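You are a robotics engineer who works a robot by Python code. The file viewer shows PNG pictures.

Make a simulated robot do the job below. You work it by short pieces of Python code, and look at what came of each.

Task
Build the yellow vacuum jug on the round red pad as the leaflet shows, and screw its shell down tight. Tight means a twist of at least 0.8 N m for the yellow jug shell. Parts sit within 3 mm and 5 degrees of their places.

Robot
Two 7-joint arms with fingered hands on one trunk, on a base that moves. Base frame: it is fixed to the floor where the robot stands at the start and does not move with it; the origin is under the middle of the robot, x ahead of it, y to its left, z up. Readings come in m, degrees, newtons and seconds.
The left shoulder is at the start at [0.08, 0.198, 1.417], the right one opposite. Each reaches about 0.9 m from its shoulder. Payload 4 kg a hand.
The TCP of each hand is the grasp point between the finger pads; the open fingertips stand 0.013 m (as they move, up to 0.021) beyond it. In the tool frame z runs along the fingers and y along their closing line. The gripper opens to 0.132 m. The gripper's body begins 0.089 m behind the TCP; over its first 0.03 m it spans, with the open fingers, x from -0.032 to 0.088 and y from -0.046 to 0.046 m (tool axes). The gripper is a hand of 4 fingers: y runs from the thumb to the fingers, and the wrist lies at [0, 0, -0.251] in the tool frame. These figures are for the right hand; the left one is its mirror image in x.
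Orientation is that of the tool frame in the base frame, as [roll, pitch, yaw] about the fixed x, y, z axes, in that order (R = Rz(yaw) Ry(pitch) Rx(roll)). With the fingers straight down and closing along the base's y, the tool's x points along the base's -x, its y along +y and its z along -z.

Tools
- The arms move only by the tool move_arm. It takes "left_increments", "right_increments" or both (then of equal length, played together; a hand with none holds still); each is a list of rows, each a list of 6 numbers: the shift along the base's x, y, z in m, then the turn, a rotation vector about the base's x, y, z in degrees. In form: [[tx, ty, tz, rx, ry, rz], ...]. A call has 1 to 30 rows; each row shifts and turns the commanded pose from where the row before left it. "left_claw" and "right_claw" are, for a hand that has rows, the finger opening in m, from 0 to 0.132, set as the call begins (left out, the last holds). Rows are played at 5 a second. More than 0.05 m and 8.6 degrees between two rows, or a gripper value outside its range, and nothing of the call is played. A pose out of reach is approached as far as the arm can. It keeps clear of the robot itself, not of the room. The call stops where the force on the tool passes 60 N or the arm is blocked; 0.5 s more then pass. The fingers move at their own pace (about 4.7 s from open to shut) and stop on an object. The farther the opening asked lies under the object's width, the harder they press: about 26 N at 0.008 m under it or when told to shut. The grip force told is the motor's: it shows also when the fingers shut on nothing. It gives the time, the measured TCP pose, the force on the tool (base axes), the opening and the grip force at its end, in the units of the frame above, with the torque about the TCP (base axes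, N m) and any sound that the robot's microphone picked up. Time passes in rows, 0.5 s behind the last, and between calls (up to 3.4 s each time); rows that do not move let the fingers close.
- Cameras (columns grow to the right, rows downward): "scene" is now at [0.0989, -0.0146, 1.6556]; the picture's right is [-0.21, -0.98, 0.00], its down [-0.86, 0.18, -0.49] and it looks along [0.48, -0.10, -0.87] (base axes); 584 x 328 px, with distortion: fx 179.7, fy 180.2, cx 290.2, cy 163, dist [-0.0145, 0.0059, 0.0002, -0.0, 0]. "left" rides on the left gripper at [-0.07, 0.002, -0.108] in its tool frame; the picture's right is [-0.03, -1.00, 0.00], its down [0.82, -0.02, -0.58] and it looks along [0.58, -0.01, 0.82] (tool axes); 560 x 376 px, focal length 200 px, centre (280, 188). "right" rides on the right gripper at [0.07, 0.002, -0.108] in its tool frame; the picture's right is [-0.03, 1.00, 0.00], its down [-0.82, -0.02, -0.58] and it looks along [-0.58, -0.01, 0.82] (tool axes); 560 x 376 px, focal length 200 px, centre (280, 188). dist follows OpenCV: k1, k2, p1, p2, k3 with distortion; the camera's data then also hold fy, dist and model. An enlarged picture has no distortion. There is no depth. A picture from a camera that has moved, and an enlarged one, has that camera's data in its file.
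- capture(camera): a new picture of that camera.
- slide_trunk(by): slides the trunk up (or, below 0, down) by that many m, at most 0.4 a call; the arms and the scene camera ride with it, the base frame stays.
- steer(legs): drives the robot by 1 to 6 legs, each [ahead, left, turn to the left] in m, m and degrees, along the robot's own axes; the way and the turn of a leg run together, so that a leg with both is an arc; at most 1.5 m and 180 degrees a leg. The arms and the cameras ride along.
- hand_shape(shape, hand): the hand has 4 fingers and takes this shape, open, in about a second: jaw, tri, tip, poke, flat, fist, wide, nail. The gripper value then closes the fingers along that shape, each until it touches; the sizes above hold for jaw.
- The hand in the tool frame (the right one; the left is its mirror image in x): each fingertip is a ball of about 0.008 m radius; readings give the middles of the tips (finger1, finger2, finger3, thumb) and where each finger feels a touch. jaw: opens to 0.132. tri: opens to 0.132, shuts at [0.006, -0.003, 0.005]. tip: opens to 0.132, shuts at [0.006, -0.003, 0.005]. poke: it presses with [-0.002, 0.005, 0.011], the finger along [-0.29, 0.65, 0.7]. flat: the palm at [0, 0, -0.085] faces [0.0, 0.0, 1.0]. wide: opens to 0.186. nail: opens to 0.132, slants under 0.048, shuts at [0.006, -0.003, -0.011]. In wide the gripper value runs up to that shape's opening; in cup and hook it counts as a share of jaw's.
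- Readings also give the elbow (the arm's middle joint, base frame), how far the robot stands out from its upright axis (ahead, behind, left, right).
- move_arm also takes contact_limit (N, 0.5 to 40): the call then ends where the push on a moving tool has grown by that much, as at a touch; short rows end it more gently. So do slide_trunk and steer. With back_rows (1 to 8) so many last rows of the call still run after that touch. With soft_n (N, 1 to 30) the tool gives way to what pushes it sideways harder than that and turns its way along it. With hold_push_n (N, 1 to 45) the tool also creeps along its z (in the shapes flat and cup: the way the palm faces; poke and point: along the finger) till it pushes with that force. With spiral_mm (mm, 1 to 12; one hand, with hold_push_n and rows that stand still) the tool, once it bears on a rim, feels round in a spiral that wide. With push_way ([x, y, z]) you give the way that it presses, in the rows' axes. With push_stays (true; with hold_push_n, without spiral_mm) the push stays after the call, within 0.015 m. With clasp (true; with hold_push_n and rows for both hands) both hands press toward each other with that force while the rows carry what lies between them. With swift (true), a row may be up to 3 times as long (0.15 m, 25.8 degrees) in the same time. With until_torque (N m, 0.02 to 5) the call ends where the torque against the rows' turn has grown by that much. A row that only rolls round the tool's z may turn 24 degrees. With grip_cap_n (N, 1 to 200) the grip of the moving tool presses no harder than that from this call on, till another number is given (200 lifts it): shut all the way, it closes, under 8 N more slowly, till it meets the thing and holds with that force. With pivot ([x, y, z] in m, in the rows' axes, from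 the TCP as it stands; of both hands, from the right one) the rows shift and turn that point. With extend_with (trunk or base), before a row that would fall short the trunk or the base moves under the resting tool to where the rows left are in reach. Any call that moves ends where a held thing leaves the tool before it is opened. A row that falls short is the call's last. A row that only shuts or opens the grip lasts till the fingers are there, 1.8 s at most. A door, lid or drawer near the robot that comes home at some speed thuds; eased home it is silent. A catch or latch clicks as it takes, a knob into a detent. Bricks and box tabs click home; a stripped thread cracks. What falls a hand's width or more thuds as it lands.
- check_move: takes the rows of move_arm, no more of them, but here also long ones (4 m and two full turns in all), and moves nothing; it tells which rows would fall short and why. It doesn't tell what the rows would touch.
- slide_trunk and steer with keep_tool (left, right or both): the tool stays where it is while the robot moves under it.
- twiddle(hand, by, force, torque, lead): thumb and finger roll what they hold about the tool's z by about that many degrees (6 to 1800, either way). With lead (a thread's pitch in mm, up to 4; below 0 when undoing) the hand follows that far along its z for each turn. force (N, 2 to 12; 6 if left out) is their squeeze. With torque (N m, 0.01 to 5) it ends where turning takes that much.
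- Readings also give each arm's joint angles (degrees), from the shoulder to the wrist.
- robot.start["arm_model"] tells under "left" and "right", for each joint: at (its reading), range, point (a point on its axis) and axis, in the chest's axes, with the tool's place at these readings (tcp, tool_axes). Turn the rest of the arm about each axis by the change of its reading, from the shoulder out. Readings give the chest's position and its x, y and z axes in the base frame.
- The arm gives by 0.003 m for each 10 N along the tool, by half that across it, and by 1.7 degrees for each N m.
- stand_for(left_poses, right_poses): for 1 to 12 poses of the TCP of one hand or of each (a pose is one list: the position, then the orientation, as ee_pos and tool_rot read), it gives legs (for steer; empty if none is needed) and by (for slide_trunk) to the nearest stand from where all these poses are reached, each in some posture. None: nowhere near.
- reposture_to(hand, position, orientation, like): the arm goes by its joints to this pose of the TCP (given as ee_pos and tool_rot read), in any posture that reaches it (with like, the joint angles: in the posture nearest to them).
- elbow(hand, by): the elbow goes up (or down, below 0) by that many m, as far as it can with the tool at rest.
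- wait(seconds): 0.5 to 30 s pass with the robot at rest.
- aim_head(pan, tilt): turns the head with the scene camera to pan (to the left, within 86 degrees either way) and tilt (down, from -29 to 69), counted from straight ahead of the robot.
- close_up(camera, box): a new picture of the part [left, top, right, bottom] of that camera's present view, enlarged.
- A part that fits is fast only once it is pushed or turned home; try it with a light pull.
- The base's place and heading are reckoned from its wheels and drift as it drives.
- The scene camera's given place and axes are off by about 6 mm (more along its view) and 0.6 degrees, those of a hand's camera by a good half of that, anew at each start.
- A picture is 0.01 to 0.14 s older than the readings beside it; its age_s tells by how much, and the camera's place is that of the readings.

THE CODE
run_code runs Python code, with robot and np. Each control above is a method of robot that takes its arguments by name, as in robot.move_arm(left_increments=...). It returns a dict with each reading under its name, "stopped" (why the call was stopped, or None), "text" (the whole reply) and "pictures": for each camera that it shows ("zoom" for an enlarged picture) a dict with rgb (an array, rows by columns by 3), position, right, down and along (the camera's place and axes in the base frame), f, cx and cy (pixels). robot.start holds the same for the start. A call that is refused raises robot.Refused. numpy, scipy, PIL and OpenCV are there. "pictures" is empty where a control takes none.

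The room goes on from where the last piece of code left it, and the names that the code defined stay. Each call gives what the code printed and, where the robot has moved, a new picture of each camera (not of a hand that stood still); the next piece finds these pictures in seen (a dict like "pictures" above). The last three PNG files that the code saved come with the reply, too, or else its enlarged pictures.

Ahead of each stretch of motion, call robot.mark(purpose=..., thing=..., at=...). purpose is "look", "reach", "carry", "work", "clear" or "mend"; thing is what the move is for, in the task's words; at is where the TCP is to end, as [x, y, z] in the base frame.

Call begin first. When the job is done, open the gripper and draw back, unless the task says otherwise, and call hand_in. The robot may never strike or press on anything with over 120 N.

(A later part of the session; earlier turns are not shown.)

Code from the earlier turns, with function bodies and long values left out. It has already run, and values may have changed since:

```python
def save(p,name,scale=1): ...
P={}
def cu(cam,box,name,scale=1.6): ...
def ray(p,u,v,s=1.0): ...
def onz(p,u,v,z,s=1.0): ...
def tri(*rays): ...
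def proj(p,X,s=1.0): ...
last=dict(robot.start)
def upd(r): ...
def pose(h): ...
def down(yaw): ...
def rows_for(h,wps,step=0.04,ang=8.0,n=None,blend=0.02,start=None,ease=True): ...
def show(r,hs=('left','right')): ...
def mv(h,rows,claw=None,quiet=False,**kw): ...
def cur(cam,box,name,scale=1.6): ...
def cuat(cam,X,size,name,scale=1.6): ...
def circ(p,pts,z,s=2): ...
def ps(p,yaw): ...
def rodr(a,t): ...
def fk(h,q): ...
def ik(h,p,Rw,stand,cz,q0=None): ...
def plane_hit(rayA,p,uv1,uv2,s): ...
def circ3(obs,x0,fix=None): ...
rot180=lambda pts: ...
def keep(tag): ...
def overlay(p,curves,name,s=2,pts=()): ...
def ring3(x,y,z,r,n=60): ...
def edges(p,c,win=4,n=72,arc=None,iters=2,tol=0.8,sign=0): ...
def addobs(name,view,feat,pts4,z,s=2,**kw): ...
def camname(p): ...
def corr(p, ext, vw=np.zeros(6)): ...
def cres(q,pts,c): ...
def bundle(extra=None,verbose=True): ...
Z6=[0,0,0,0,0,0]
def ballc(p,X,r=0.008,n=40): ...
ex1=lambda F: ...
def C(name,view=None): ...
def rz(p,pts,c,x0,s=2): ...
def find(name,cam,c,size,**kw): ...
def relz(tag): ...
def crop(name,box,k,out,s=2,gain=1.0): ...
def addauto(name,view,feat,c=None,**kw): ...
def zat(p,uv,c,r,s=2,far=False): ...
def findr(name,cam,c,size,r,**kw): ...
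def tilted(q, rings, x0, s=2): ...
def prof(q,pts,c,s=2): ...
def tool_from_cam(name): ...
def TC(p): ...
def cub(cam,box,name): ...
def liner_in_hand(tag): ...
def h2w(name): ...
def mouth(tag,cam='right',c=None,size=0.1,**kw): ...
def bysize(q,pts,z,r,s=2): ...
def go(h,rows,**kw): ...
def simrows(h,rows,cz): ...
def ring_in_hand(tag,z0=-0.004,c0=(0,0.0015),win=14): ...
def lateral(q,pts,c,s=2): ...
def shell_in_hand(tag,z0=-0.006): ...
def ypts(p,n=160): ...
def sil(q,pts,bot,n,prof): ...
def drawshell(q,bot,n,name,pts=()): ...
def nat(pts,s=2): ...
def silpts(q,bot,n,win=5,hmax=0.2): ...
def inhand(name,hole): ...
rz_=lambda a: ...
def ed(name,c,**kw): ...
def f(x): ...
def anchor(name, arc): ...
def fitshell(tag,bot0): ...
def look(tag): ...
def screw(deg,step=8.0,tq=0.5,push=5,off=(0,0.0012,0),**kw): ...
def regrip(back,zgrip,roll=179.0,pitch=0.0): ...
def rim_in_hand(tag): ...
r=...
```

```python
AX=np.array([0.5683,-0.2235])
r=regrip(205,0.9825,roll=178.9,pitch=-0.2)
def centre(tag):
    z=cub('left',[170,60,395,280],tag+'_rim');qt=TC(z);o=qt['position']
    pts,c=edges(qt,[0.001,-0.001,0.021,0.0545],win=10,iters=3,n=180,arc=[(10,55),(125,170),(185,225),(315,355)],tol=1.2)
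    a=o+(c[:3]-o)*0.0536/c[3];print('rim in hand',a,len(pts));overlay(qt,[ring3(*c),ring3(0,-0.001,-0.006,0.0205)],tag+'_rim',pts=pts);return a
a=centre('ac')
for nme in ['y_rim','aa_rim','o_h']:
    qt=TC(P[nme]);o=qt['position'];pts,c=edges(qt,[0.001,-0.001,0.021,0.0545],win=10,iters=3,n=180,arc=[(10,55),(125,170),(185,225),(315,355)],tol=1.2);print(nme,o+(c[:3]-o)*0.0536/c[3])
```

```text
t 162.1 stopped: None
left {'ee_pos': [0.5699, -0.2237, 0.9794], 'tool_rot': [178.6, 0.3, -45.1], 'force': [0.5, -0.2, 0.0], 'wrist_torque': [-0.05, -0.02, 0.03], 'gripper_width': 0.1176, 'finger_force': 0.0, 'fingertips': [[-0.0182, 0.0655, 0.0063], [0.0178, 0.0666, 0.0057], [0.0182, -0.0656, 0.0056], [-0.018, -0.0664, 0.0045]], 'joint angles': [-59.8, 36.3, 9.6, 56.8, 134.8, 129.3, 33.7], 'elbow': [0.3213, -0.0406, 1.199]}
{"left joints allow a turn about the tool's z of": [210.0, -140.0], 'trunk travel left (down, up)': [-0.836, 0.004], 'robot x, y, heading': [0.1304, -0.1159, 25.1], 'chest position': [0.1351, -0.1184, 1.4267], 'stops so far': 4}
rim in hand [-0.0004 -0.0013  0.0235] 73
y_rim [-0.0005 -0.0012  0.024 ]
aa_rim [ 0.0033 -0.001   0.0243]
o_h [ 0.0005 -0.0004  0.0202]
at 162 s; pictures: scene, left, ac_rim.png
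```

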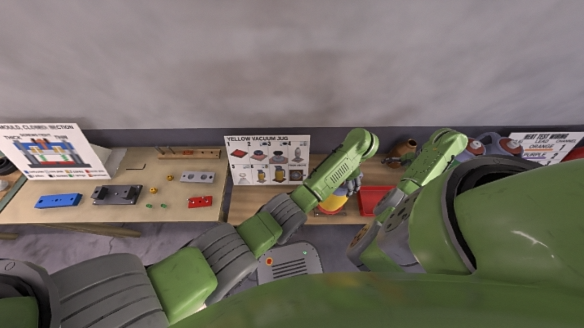

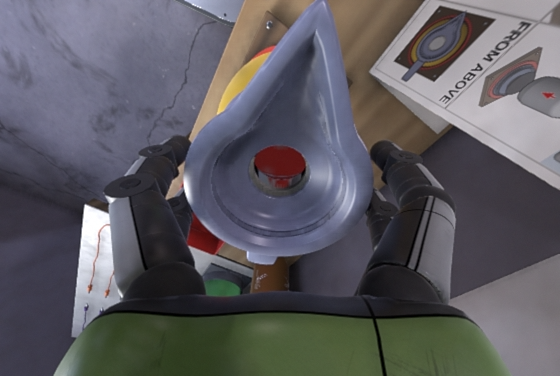

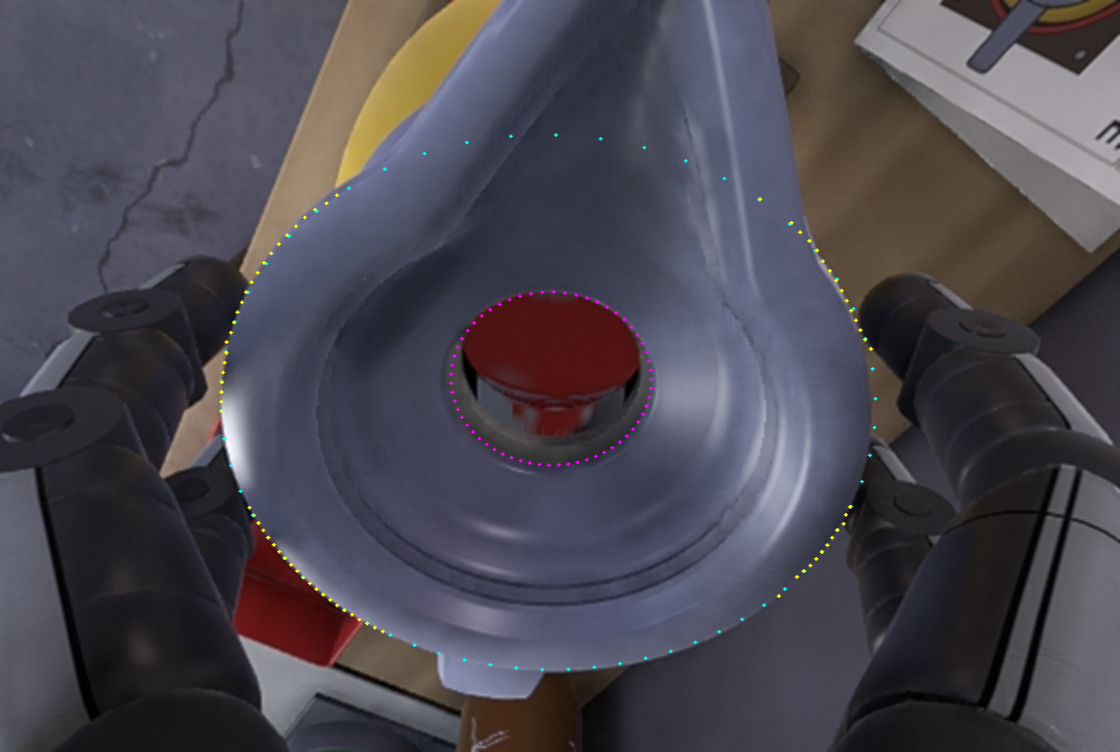

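```python
r=mv('left',[[-0.0012,0.0008,0.003,0,0,0],Z6,Z6,Z6,Z6],claw=0.06,grip_cap_n=26)
if not r['stopped'] and r['left_finger_force']>15:
    robot.mark(purpose='work',thing='yellow jug shell',at=[0.567,-0.225,0.977])
    r=screw(204,step=6.8,off=(0.0005,0.0013,0),tq=0.5,push=7)
b,n=look('ad')
```

```text
t 164.0 stopped: None
left {'ee_pos': [0.5688, -0.2229, 0.9824], 'tool_rot': [178.2, 0.1, -45.1], 'force': [0.4, -0.6, -0.8], 'mean force': [-0.36, -0.51, 0.03], 'wrist_torque': [-0.2, 0.14, -0.01], 'gripper_width': 0.0806, 'finger_force': 26.1, 'fingertips': [[-0.0177, 0.0471, 0.005], [0.0181, 0.0493, 0.005], [0.0178, -0.045, 0.0045], [-0.0188, -0.0481, 0.0049]], 'touch': [[-0.0166, 0.0429, 0.0038], [0.0164, 0.0455, 0.0036], [0.0171, -0.0407, 0.0049], [-0.0179, -0.0475, -0.0194]], 'joint angles': [-59.7, 35.4, 10.4, 57.7, 134.3, 130.7, 32.7], 'elbow': [0.3208, -0.0412, 1.1963]}
{"left joints allow a turn about the tool's z of": [210.0, -140.0], 'trunk travel left (down, up)': [-0.836, 0.004], 'robot x, y, heading': [0.1304, -0.116, 25.1], 'chest position': [0.1353, -0.1179, 1.4262], 'stops so far': 4}
t 170.5 stopped: None
left {'ee_pos': [0.5677, -0.2258, 0.9779], 'tool_rot': [178.4, -0.1, 111.1], 'force': [-1.6, 1.5, 6.0], 'wrist_torque': [0.18, -0.13, 0.15], 'gripper_width': 0.0799, 'finger_force': 25.8, 'fingertips': [[-0.0177, 0.0471, 0.005], [0.0181, 0.0493, 0.005], [0.0178, -0.045, 0.0045], [-0.0188, -0.0481, 0.0049]], 'touch': [[-0.0169, 0.0428, 0.0045], [0.0181, 0.0453, 0.0037], [0.0175, -0.0403, 0.0047], [-0.0177, -0.0454, -0.0194]], 'joint angles': [-61.2, 26.8, 32.2, 39.5, 137.3, 120.7, -164.0], 'elbow': [0.3144, -0.0433, 1.222]}
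{"left joints allow a turn about the tool's z of": [10.0, -340.0], 'trunk travel left (down, up)': [-0.836, 0.004], 'robot x, y, heading': [0.1304, -0.1159, 25.1], 'chest position': [0.134, -0.1164, 1.426], 'stops so far': 4}
ad_side screws 2 [ 0.165   0.2438 -0.1474] [ 0.0277 -0.0692  0.0089] [-0.7 -0.8  0.4  0.8]
ad_s screws 1 [ 0.028  -0.0535  0.021 ] [-0.0258 -0.0152 -0.0043] [ 0. -0.]
bottom [ 0.5699 -0.224   0.7303] tilt [ 0.2079 -0.4018] hole [ 0.5707 -0.2257  0.9733] hand [ 0.5693 -0.2252  0.9719] [95, 37] 0.5047160206762361
at 171 s; pictures: scene, left, t2.png, ad_foot.png, ad_h.png
```

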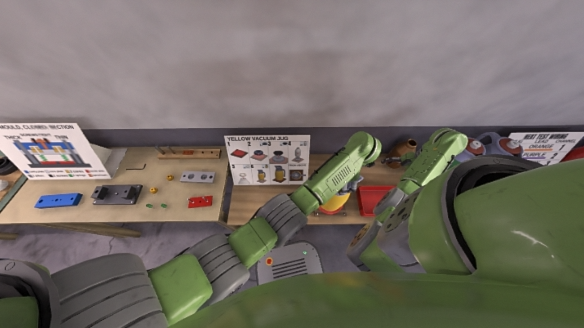

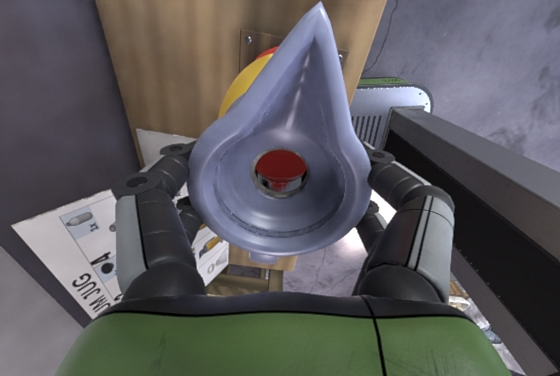

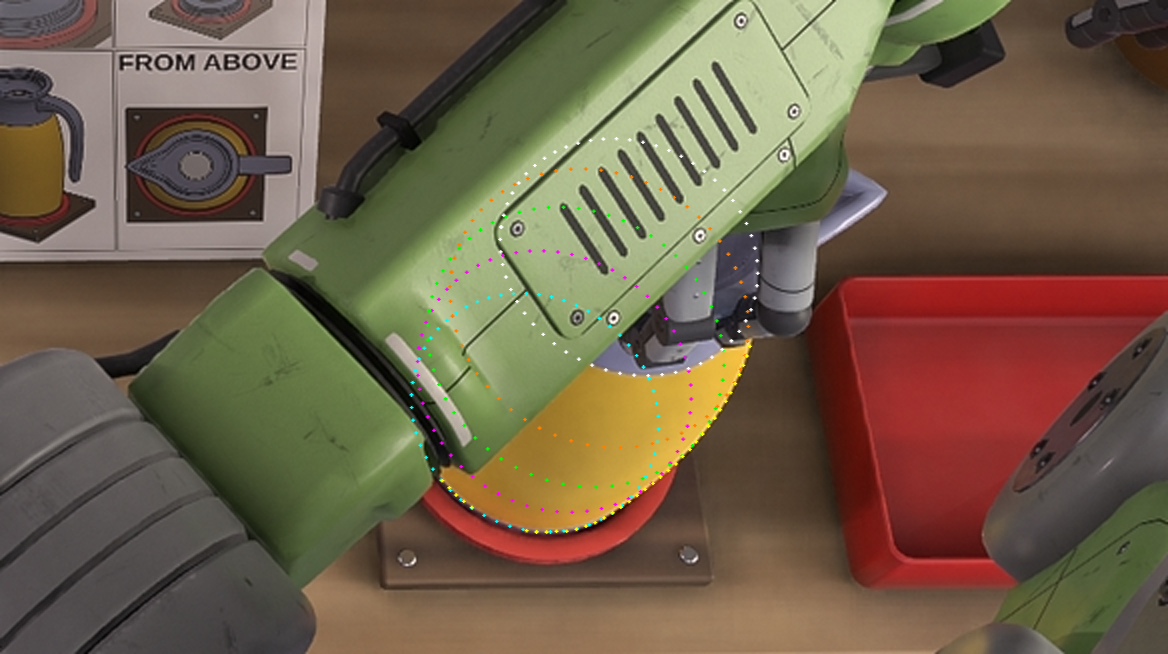

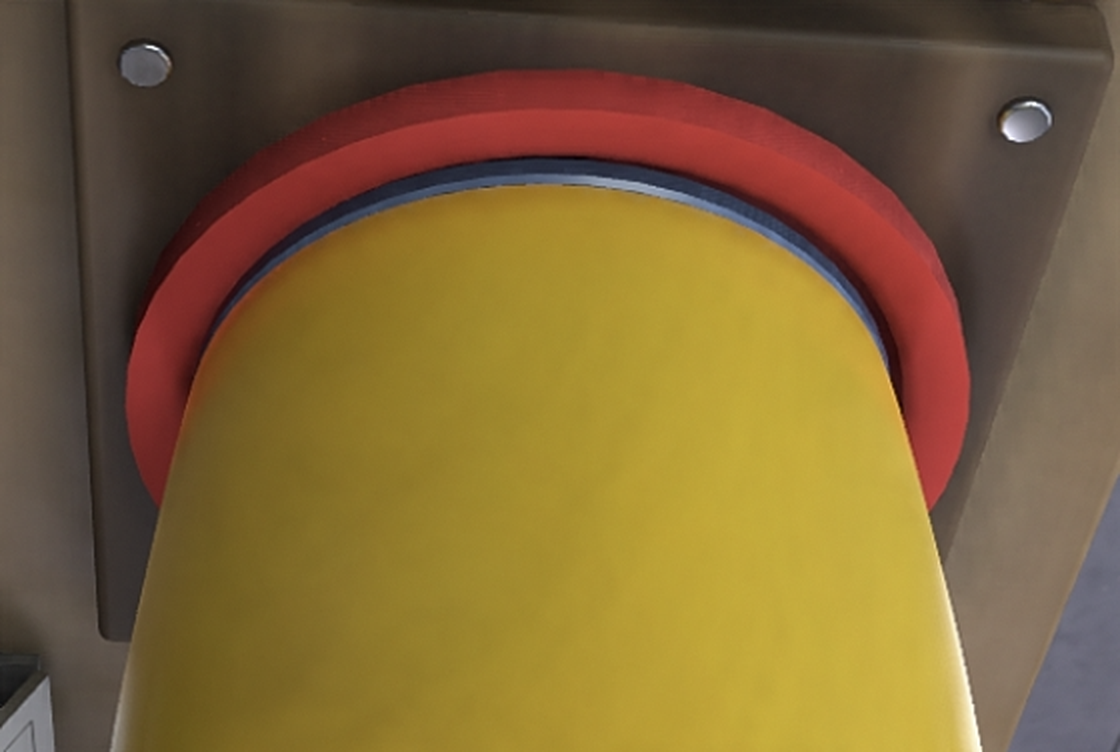

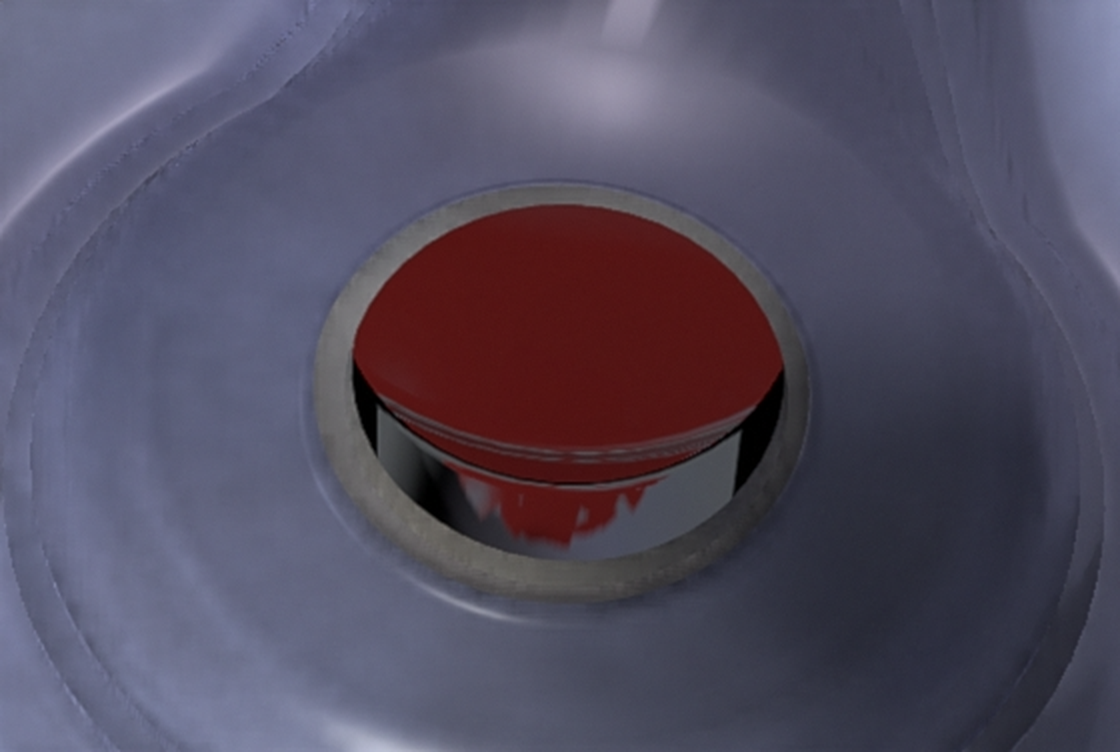

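```python
AX=np.array([0.5688,-0.2238])
r=regrip(336,0.9815,roll=178.6,pitch=-0.1)
a=centre('ae')
```

```text
t 178.5 stopped: None
left {'ee_pos': [0.5673, -0.2228, 0.9764], 'tool_rot': [179.2, -0.1, 87.1], 'force': [0.3, -0.2, 0.6], 'wrist_torque': [0.0, 0.03, 0.0], 'gripper_width': 0.1127, 'finger_force': 0.1, 'fingertips': [[-0.0181, 0.0655, 0.0048], [0.018, 0.0663, 0.005], [0.0184, -0.0654, 0.0048], [-0.0195, -0.0652, 0.0049]], 'joint angles': [-60.8, 39.9, -2.4, 67.3, 131.9, 130.8, 165.4], 'elbow': [0.3123, -0.0441, 1.1846]}
{"left joints allow a turn about the tool's z of": [340.0, 0.0], 'trunk travel left (down, up)': [-0.836, 0.004], 'robot x, y, heading': [0.1304, -0.1159, 25.1], 'chest position': [0.1346, -0.1175, 1.4266], 'stops so far': 4}
rim in hand [ 0.0008 -0.0006  0.0239] 72
at 179 s; pictures: scene, left, ae_rim.png
```

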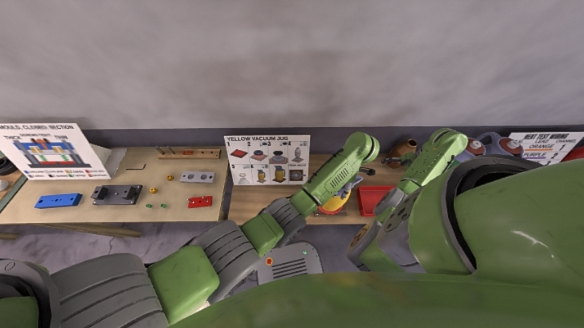

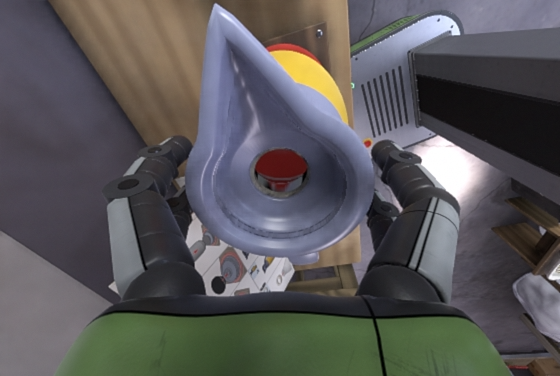

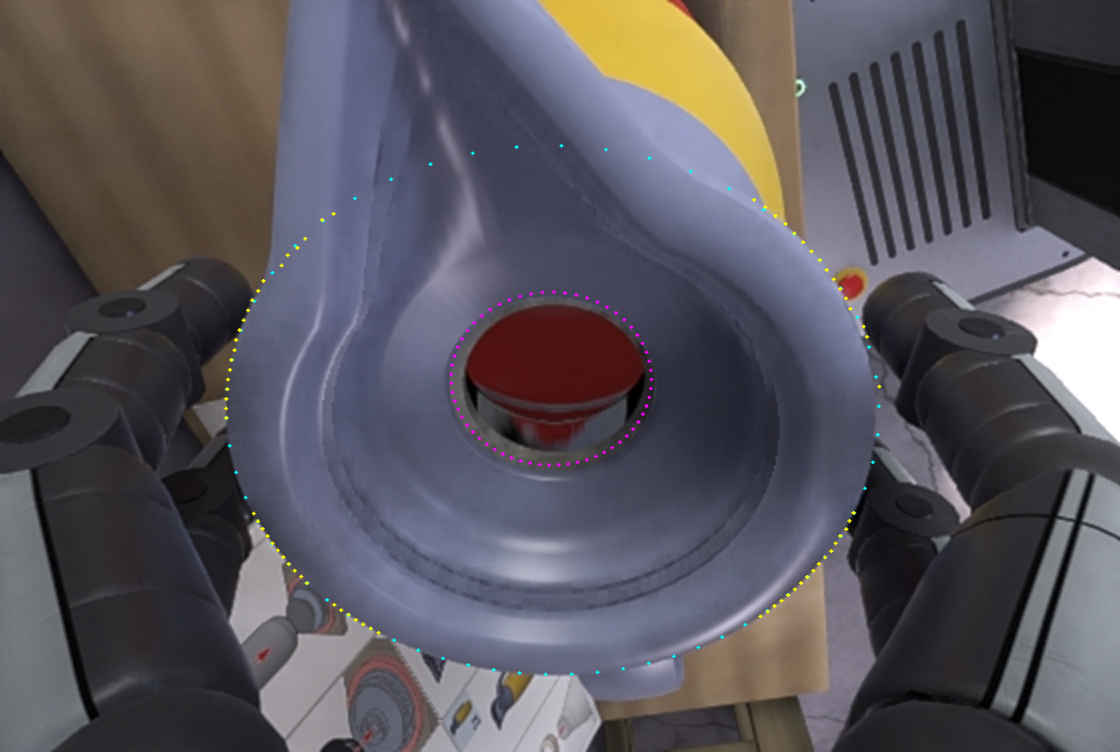

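```python
print(pose('left'))
print(last['text'] if isinstance(last,dict) and 'text' in last else type(last))
```

```text
(array([ 0.5673, -0.2228,  0.9764]), Rotation.from_matrix(array([[ 0.0506,  0.9986,  0.014 ],
                            [ 0.9987, -0.0506,  0.001 ],
                            [ 0.0017,  0.014 , -0.9999]])))
clock: 178.5
left_ee_pos: [0.5673, -0.2228, 0.9764]
left_tool_rot: [179.2, -0.1, 87.1]
left_force: [0.3, -0.2, 0.6]
left_wrist_torque: [0.0, 0.03, 0.0]
left_gripper_width: 0.1127
left_finger_force: 0.1
left_shape: jaw
left_fingertips: [[-0.0181, 0.0655, 0.0048], [0.018, 0.0663, 0.005], [0.0184, -0.0654, 0.0048], [-0.0195, -0.0652, 0.0049]]
left_joint angles: [-60.8, 39.9, -2.4, 67.3, 131.9, 130.8, 165.4]
left_elbow: [0.3123, -0.0441, 1.1846]
right_ee_pos: [0.6547, -0.4546, 0.9463]
right_tool_rot: [-179.9, 12.3, -70.3]
right_force: [0.1, 0.0, 0.2]
right_wrist_torque: [0.0, 0.0, 0.01]
right_gripper_width: 0.1319
right_finger_force: 0.0
right_shape: jaw
right_fingertips: [[0.0177, 0.0737, 0.0062], [-0.0182, 0.0745, 0.0046], [-0.0182, -0.0741, 0.0059], [0.02, -0.0738, 0.0062]]
right_joint angles: [57.3, -2.5, 53.7, 47.9, 134.7, 139.1, -103.5]
right_elbow: [0.4087, -0.3414, 1.1794]
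left joints allow a turn about the tool's z of: [340.0, 0.0]
trunk travel left (down, up): [-0.836, 0.004]
robot x, y, heading: [0.1304, -0.1159, 25.1]
stands out: [0.433, 0.275, 0.29, 0.649]
chest position: [0.1346, -0.1175, 1.4266]
chest axes: [[0.9077, 0.4196, -0.0016], [-0.4196, 0.9077, 0.0025], [0.0026, -0.0016, 1.0]]
head pan, tilt: [-11.9, 60.9]
stops so far: 4
at 179 s; pictures: none, as the robot has not moved
```

```python
robot.mark(purpose='work',thing='yellow jug shell',at=[0.567,-0.225,0.977])
r=mv('left',[[0,0,0.003,0,0,0],Z6,Z6,Z6,Z6],claw=0.06,grip_cap_n=26)
print(r['text'])
```

```text
t 180.6 stopped: None
left {'ee_pos': [0.5662, -0.223, 0.9802], 'tool_rot': [178.8, -0.1, 87.1], 'force': [0.1, 0.1, -0.1], 'mean force': [0.5, 0.01, 0.03], 'wrist_torque': [0.04, -0.12, 0.04], 'gripper_width': 0.0804, 'finger_force': 26.1, 'fingertips': [[-0.0179, 0.0482, 0.0045], [0.0183, 0.0478, 0.0045], [0.0175, -0.0447, 0.0054], [-0.0197, -0.0468, 0.0053]], 'touch': [[-0.0159, 0.0442, 0.0045], [0.016, 0.0438, 0.0045], [0.0161, -0.0412, 0.004], [-0.0164, -0.0466, -0.0196]], 'joint angles': [-61.0, 39.3, -1.8, 68.2, 130.8, 132.0, 164.7], 'elbow': [0.312, -0.0396, 1.187]}
{"left joints allow a turn about the tool's z of": [340.0, 0.0], 'trunk travel left (down, up)': [-0.836, 0.004], 'robot x, y, heading': [0.1304, -0.1159, 25.1], 'chest position': [0.136, -0.1181, 1.4273], 'stops so far': 4}
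clock: 180.6
left_ee_pos: [0.5662, -0.223, 0.9802]
left_tool_rot: [178.8, -0.1, 87.1]
left_force: [0.1, 0.1, -0.1]
left_mean force: [0.5, 0.01, 0.03]
left_wrist_torque: [0.04, -0.12, 0.04]
left_gripper_width: 0.0804
left_finger_force: 26.1
left_shape: jaw
left_fingertips: [[-0.0179, 0.0482, 0.0045], [0.0183, 0.0478, 0.0045], [0.0175, -0.0447, 0.0054], [-0.0197, -0.0468, 0.0053]]
left_touch: [[-0.0159, 0.0442, 0.0045], [0.016, 0.0438, 0.0045], [0.0161, -0.0412, 0.004], [-0.0164, -0.0466, -0.0196]]
left_joint angles: [-61.0, 39.3, -1.8, 68.2, 130.8, 132.0, 164.7]
left_elbow: [0.312, -0.0396, 1.187]
right_ee_pos: [0.6552, -0.4551, 0.9454]
right_tool_rot: [-179.9, 12.3, -70.3]
right_force: [0.5, 0.2, 0.3]
right_mean force: [0.24, -0.14, -0.01]
right_wrist_torque: [-0.01, -0.03, -0.01]
right_gripper_width: 0.1319
right_finger_force: 0.1
right_shape: jaw
right_fingertips: [[0.0177, 0.0737, 0.0062], [-0.0182, 0.0745, 0.0046], [-0.0182, -0.0741, 0.0059], [0.02, -0.0738, 0.0062]]
right_joint angles: [57.3, -2.6, 53.7, 48.0, 134.7, 139.2, -103.5]
right_elbow: [0.4082, -0.3368, 1.1813]
left joints allow a turn about the tool's z of: [340.0, 0.0]
trunk travel left (down, up): [-0.836, 0.004]
robot x, y, heading: [0.1304, -0.1159, 25.1]
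stands out: [0.426, 0.275, 0.289, 0.649]
chest position: [0.136, -0.1181, 1.4273]
chest axes: [[0.9077, 0.4196, -0.0019], [-0.4196, 0.9077, 0.0027], [0.0029, -0.0016, 1.0]]
head pan, tilt: [-11.9, 60.9]
stops so far: 4
at 181 s; pictures: scene, left
```

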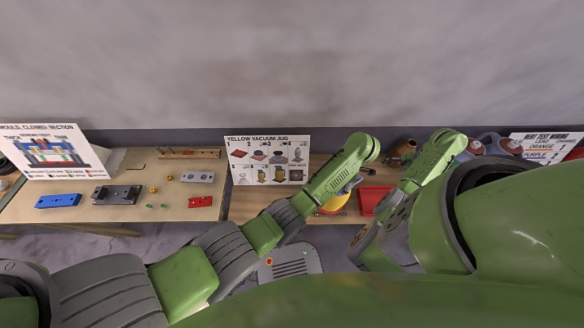

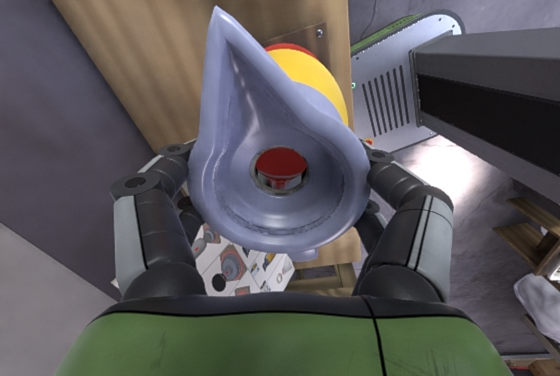

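```python
r=screw(105,step=3.5,tq=0.35,push=7,off=(0.0005,0.0013,0))
print([l for l in r['text'].split('\n') if not l.startswith(('right','left','chest','robot','stands','head','trunk'))])
b,n=look('t1');print(b,n)
```

```text
t 182.4 stopped: stopped in row 7 (left hand): the torque grew by the amount asked; the commanded pose is now the measured one
left {'ee_pos': [0.5684, -0.2231, 0.9794], 'tool_rot': [178.6, -0.5, 69.5], 'force': [-1.3, 0.5, 0.8], 'wrist_torque': [0.09, -0.07, 0.05], 'gripper_width': 0.0799, 'finger_force': 25.8, 'fingertips': [[-0.0179, 0.0482, 0.0045], [0.0183, 0.0478, 0.0045], [0.0182, -0.0469, 0.0043], [-0.0197, -0.0468, 0.0053]], 'touch': [[-0.0163, 0.0432, 0.0036], [0.0159, 0.0441, 0.004], [0.016, -0.0417, 0.0043], [-0.0159, -0.0473, -0.02]], 'joint angles': [-60.9, 38.8, -0.8, 67.5, 131.3, 131.1, 147.5], 'elbow': [0.3122, -0.042, 1.186]}
{"left joints allow a turn about the tool's z of": [320.0, -20.0], 'trunk travel left (down, up)': [-0.836, 0.004], 'robot x, y, heading': [0.1305, -0.116, 25.1], 'chest position': [0.1361, -0.1186, 1.4272], 'stops so far': 4, 'stopped in row 7 (left hand)': 'the torque grew by the amount asked; the commanded pose is now the measured one'}
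['clock: 182.4', 'stops so far: 4', 'stopped in row 7 (left hand): the torque grew by the amount asked; the commanded pose is now the measured one']
t1_side screws 2 [-0.0048  0.3281  0.1224] [ 0.0691 -0.0235  0.0181] [-0.3 -0.5  0.2  0.8]
t1_s screws 1 [-0.0037 -0.0218  0.004 ] [-0.01    0.0011 -0.0033] [0. 0.]
bottom [ 0.5692 -0.2253  0.7306] tilt [ 0.2406 -0.0308] hole [ 0.5702 -0.2255  0.9736] hand [ 0.57   -0.2236  0.9734] [93, 37] 0.4188994556896632
[ 0.5692 -0.2253  0.7306] [ 0.0042 -0.0005  1.    ]
at 182 s; pictures: scene, left, t2.png, t1_foot.png, t1_h.png
```

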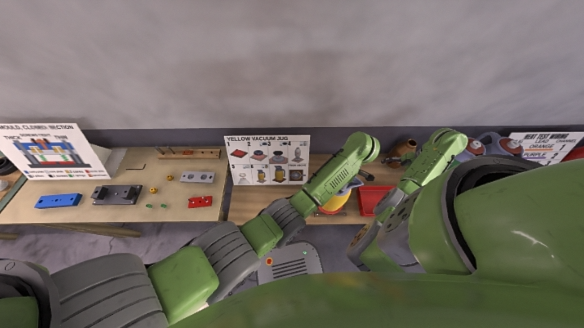

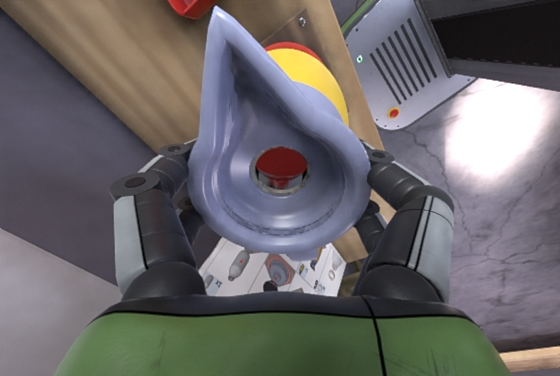

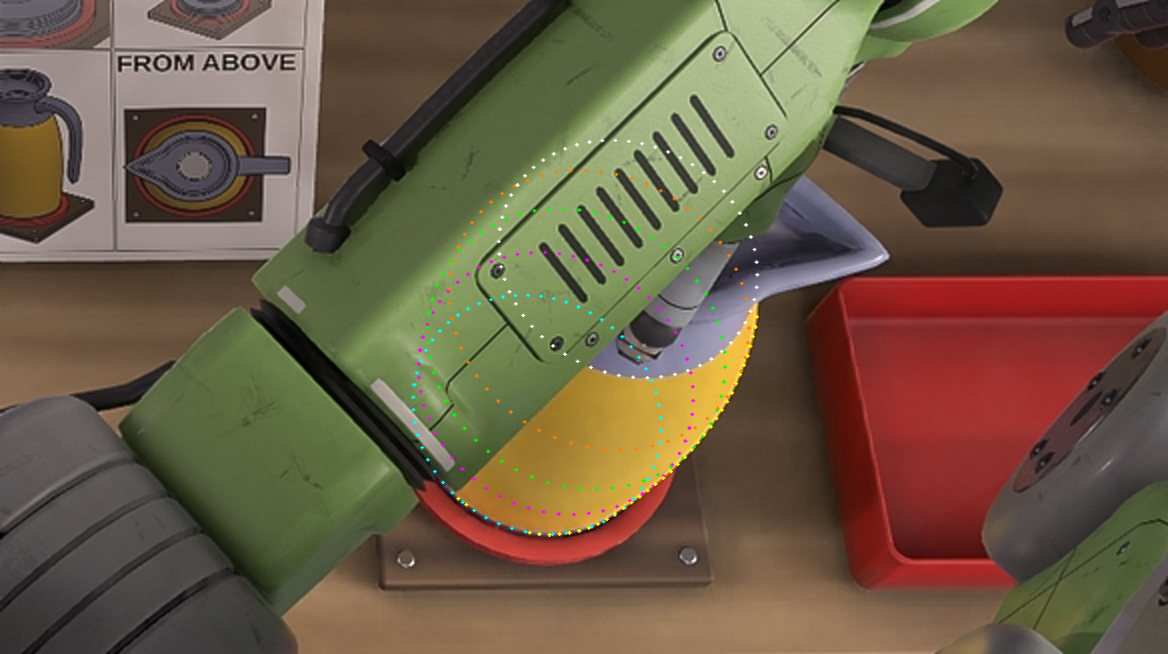

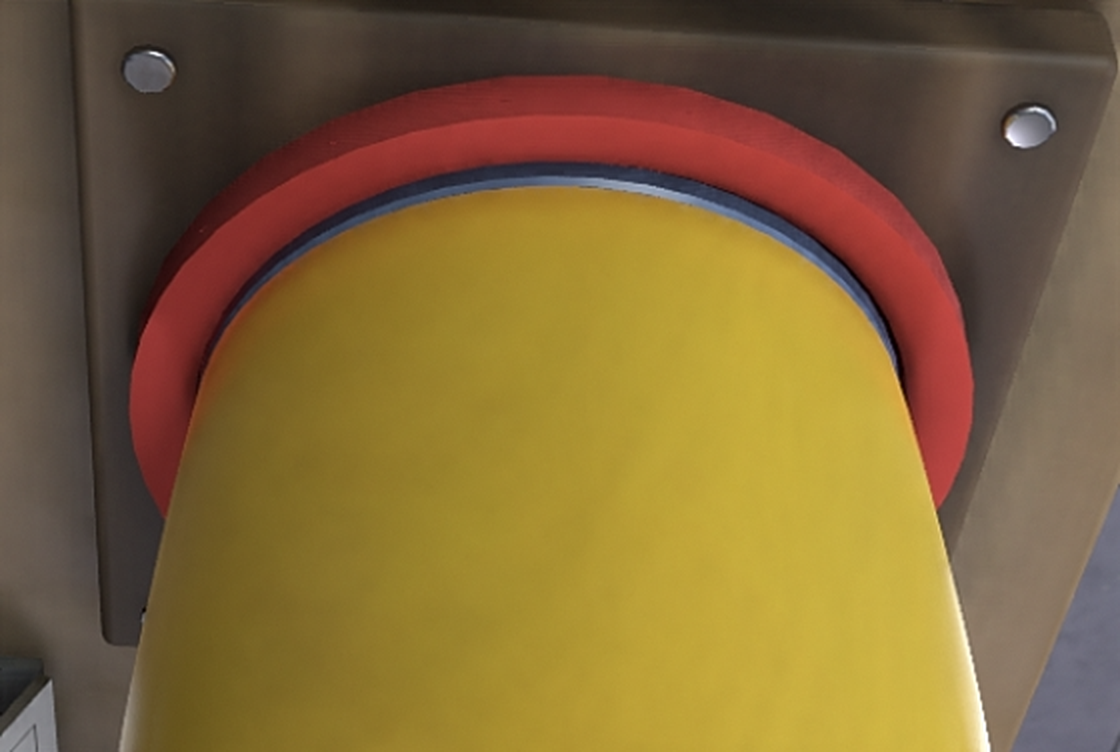

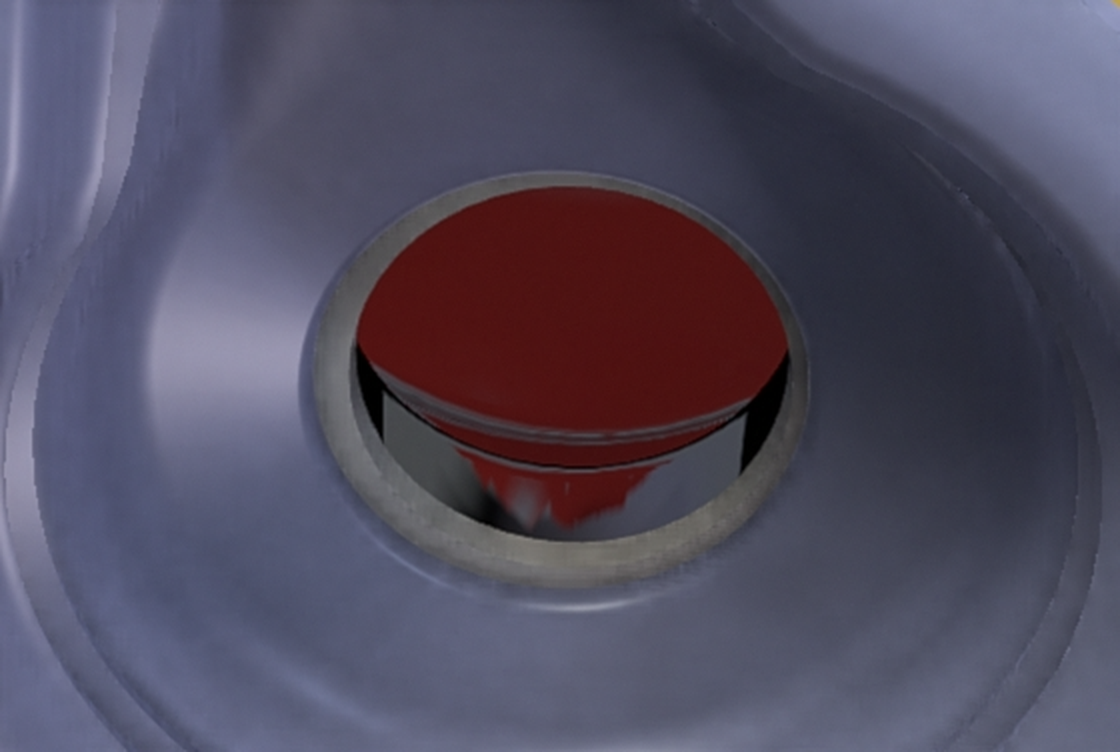

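```python
r=screw(30,step=1.0,tq=1.0,push=7,off=(0.0005,0.0013,0))
print([l for l in r['text'].split('\n') if not l.startswith(('right','left','chest','robot','stands','head','trunk'))])
b,n=look('t2');print(b,n)
```

```text
t 192.5 stopped: None
left {'ee_pos': [0.5677, -0.2216, 0.979], 'tool_rot': [178.4, -0.4, 40.7], 'force': [-2.1, 1.6, 6.7], 'wrist_torque': [0.15, -0.24, 0.76], 'gripper_width': 0.0799, 'finger_force': 25.8, 'fingertips': [[-0.0179, 0.0482, 0.0045], [0.0183, 0.0478, 0.0045], [0.0182, -0.0469, 0.0043], [-0.0197, -0.0468, 0.0053]], 'touch': [[-0.0159, 0.0442, 0.0045], [0.0159, 0.0441, 0.0043], [0.0156, -0.0416, 0.0039], [-0.0166, -0.0473, -0.0199]], 'joint angles': [-60.5, 37.7, 1.0, 66.6, 132.8, 130.1, 119.3], 'elbow': [0.3132, -0.0396, 1.1853]}
{"left joints allow a turn about the tool's z of": [290.0, -50.0], 'trunk travel left (down, up)': [-0.836, 0.004], 'robot x, y, heading': [0.1304, -0.1159, 25.1], 'chest position': [0.1339, -0.1171, 1.4273], 'stops so far': 4}
['clock: 192.5', 'stops so far: 4']
t2_side screws 2 [-0.2326 -0.1992 -0.1982] [-0.0504  0.0178  0.0449] [-0.1 -0.3  0.3  0.1]
t2_s screws 1 [ 0.0342 -0.031   0.0176] [-0.0155 -0.0175 -0.0006] [ 0. -0.]
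bottom [ 0.5695 -0.2233  0.7308] tilt [ 0.2476 -0.3506] hole [ 0.5705 -0.2248  0.9738] hand [ 0.5688 -0.2228  0.973 ] [95, 38] 0.45409941499588785
[ 0.5695 -0.2233  0.7308] [ 0.0043 -0.0061  1.    ]
at 193 s; pictures: scene, left, t2.png, t2_foot.png, t2_h.png
```

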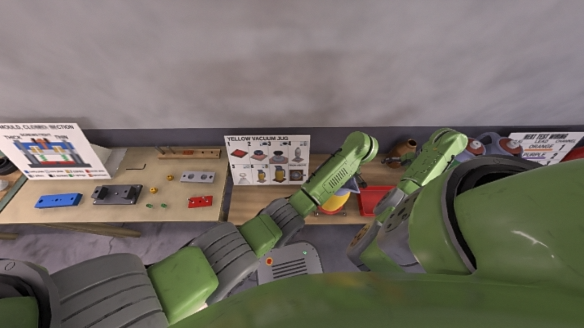

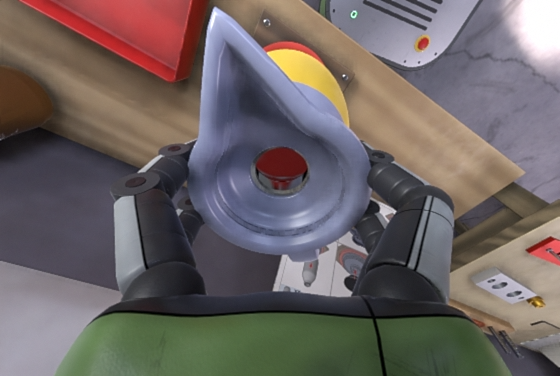

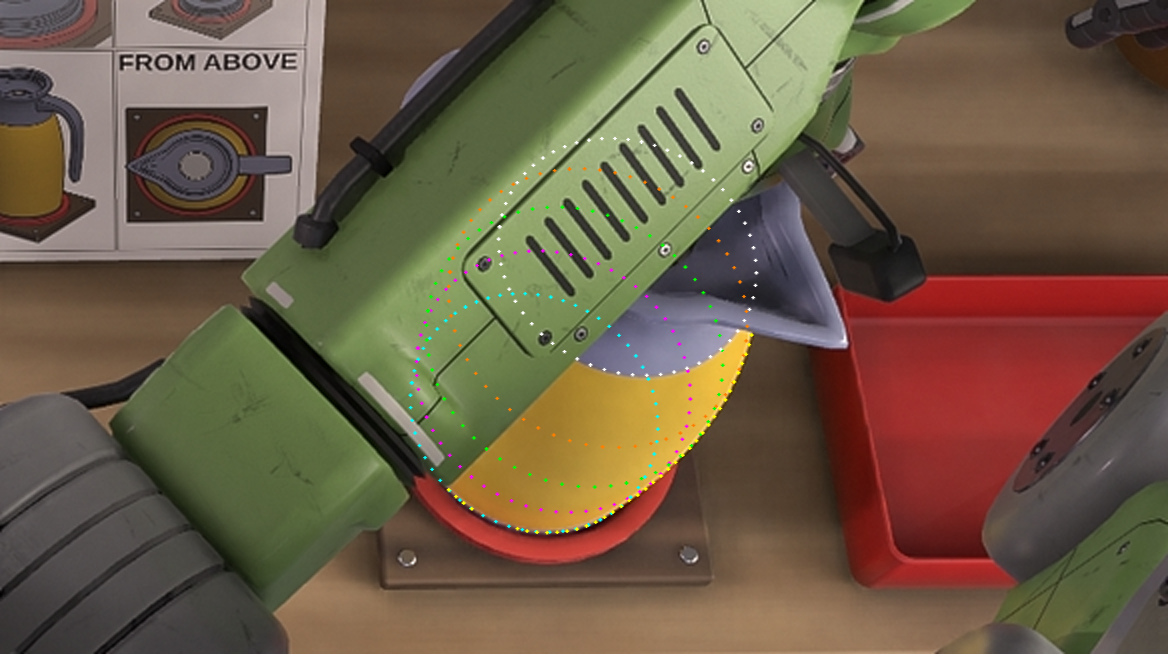

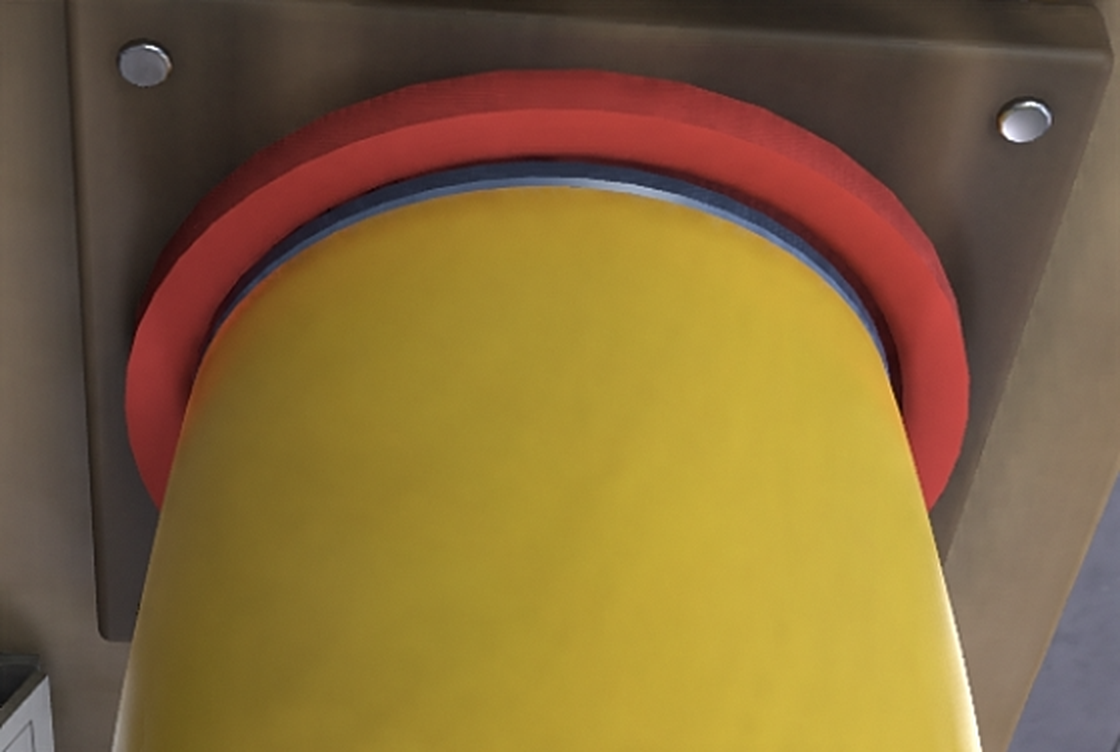

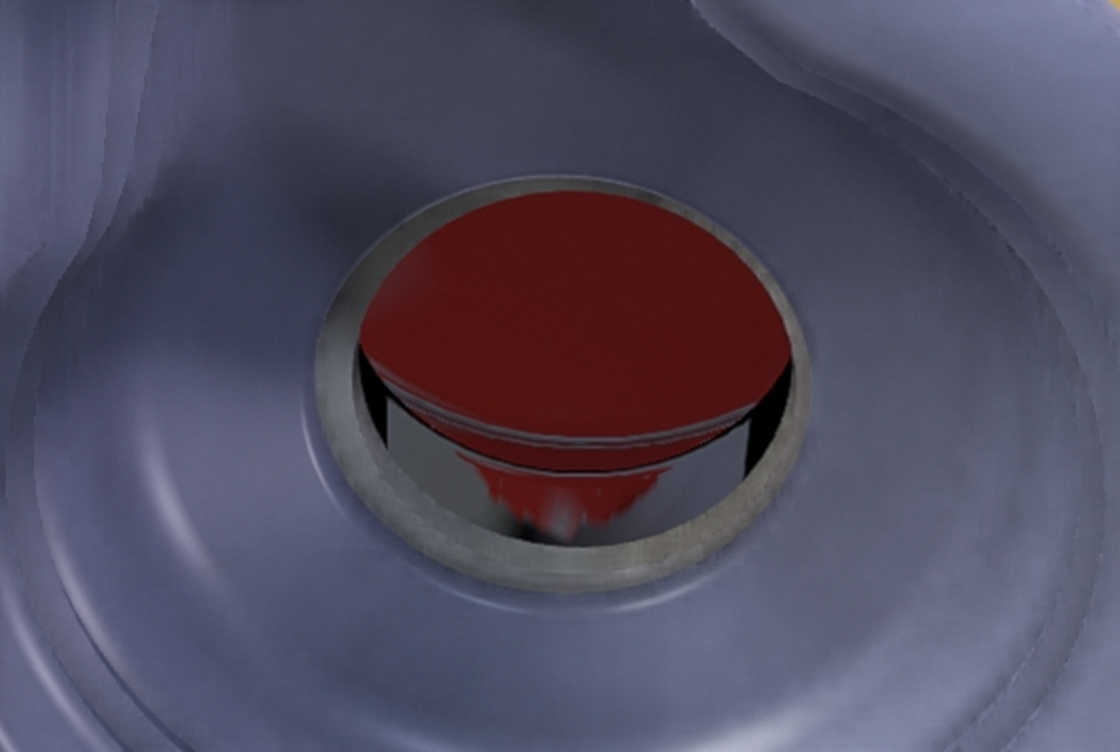

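```python
p,R=pose('left');pv=R.apply((0.0005,0.0013,0))
rows=[[-0.0002 if i<8 else 0,0,0,0,0,-1.0] for i in range(24)]
r=mv('left',rows,hold_push_n=7,push_way=[0,0,-1],until_torque=0.42,pivot=[float(pv[0]),float(pv[1]),0.0])
print([l for l in r['text'].split('\n') if not l.startswith(('right','left','chest','robot','stands','head','trunk'))])
b,n=look('t3');print(b,n)
```

```text
t 197.8 stopped: None
left {'ee_pos': [0.5683, -0.2223, 0.9769], 'tool_rot': [178.3, -0.7, 16.6], 'force': [-0.5, 0.4, 6.2], 'wrist_torque': [-0.15, -0.33, 0.59], 'gripper_width': 0.0799, 'finger_force': 26.3, 'fingertips': [[-0.0179, 0.0482, 0.0045], [0.0183, 0.0478, 0.0045], [0.0182, -0.0469, 0.0043], [-0.0182, -0.0474, 0.0048]], 'touch': [[-0.0164, 0.0443, 0.0037], [0.0153, 0.0437, 0.0038], [0.0163, -0.0419, 0.0038], [-0.016, -0.0473, -0.0208]], 'joint angles': [-60.3, 36.6, 2.8, 65.9, 133.5, 130.0, 95.1], 'elbow': [0.3147, -0.0421, 1.1843]}
{"left joints allow a turn about the tool's z of": [270.0, -70.0], 'trunk travel left (down, up)': [-0.836, 0.004], 'robot x, y, heading': [0.1304, -0.116, 25.1], 'chest position': [0.1344, -0.1175, 1.4273], 'stops so far': 4}
['clock: 197.8', 'stops so far: 4']
t3_side screws 2 [-0.0541  0.0841 -0.8316] [-0.0687 -0.0929  0.0604] [-1.8 -1.6  1.8  1. ]
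t3_s screws 1 [ 0.0161 -0.0277  0.0113] [-0.0134 -0.0086 -0.0021] [ 0. -0.]
bottom [ 0.5697 -0.2237  0.7294] tilt [ 0.0398 -0.2858] hole [ 0.5698 -0.225   0.9724] hand [ 0.5688 -0.2239  0.9709] [92, 34] 0.4984442494531078
[ 0.5697 -0.2237  0.7294] [ 0.0007 -0.005   1.    ]
at 198 s; pictures: scene, left, t2.png, t3_foot.png, t3_h.png
```

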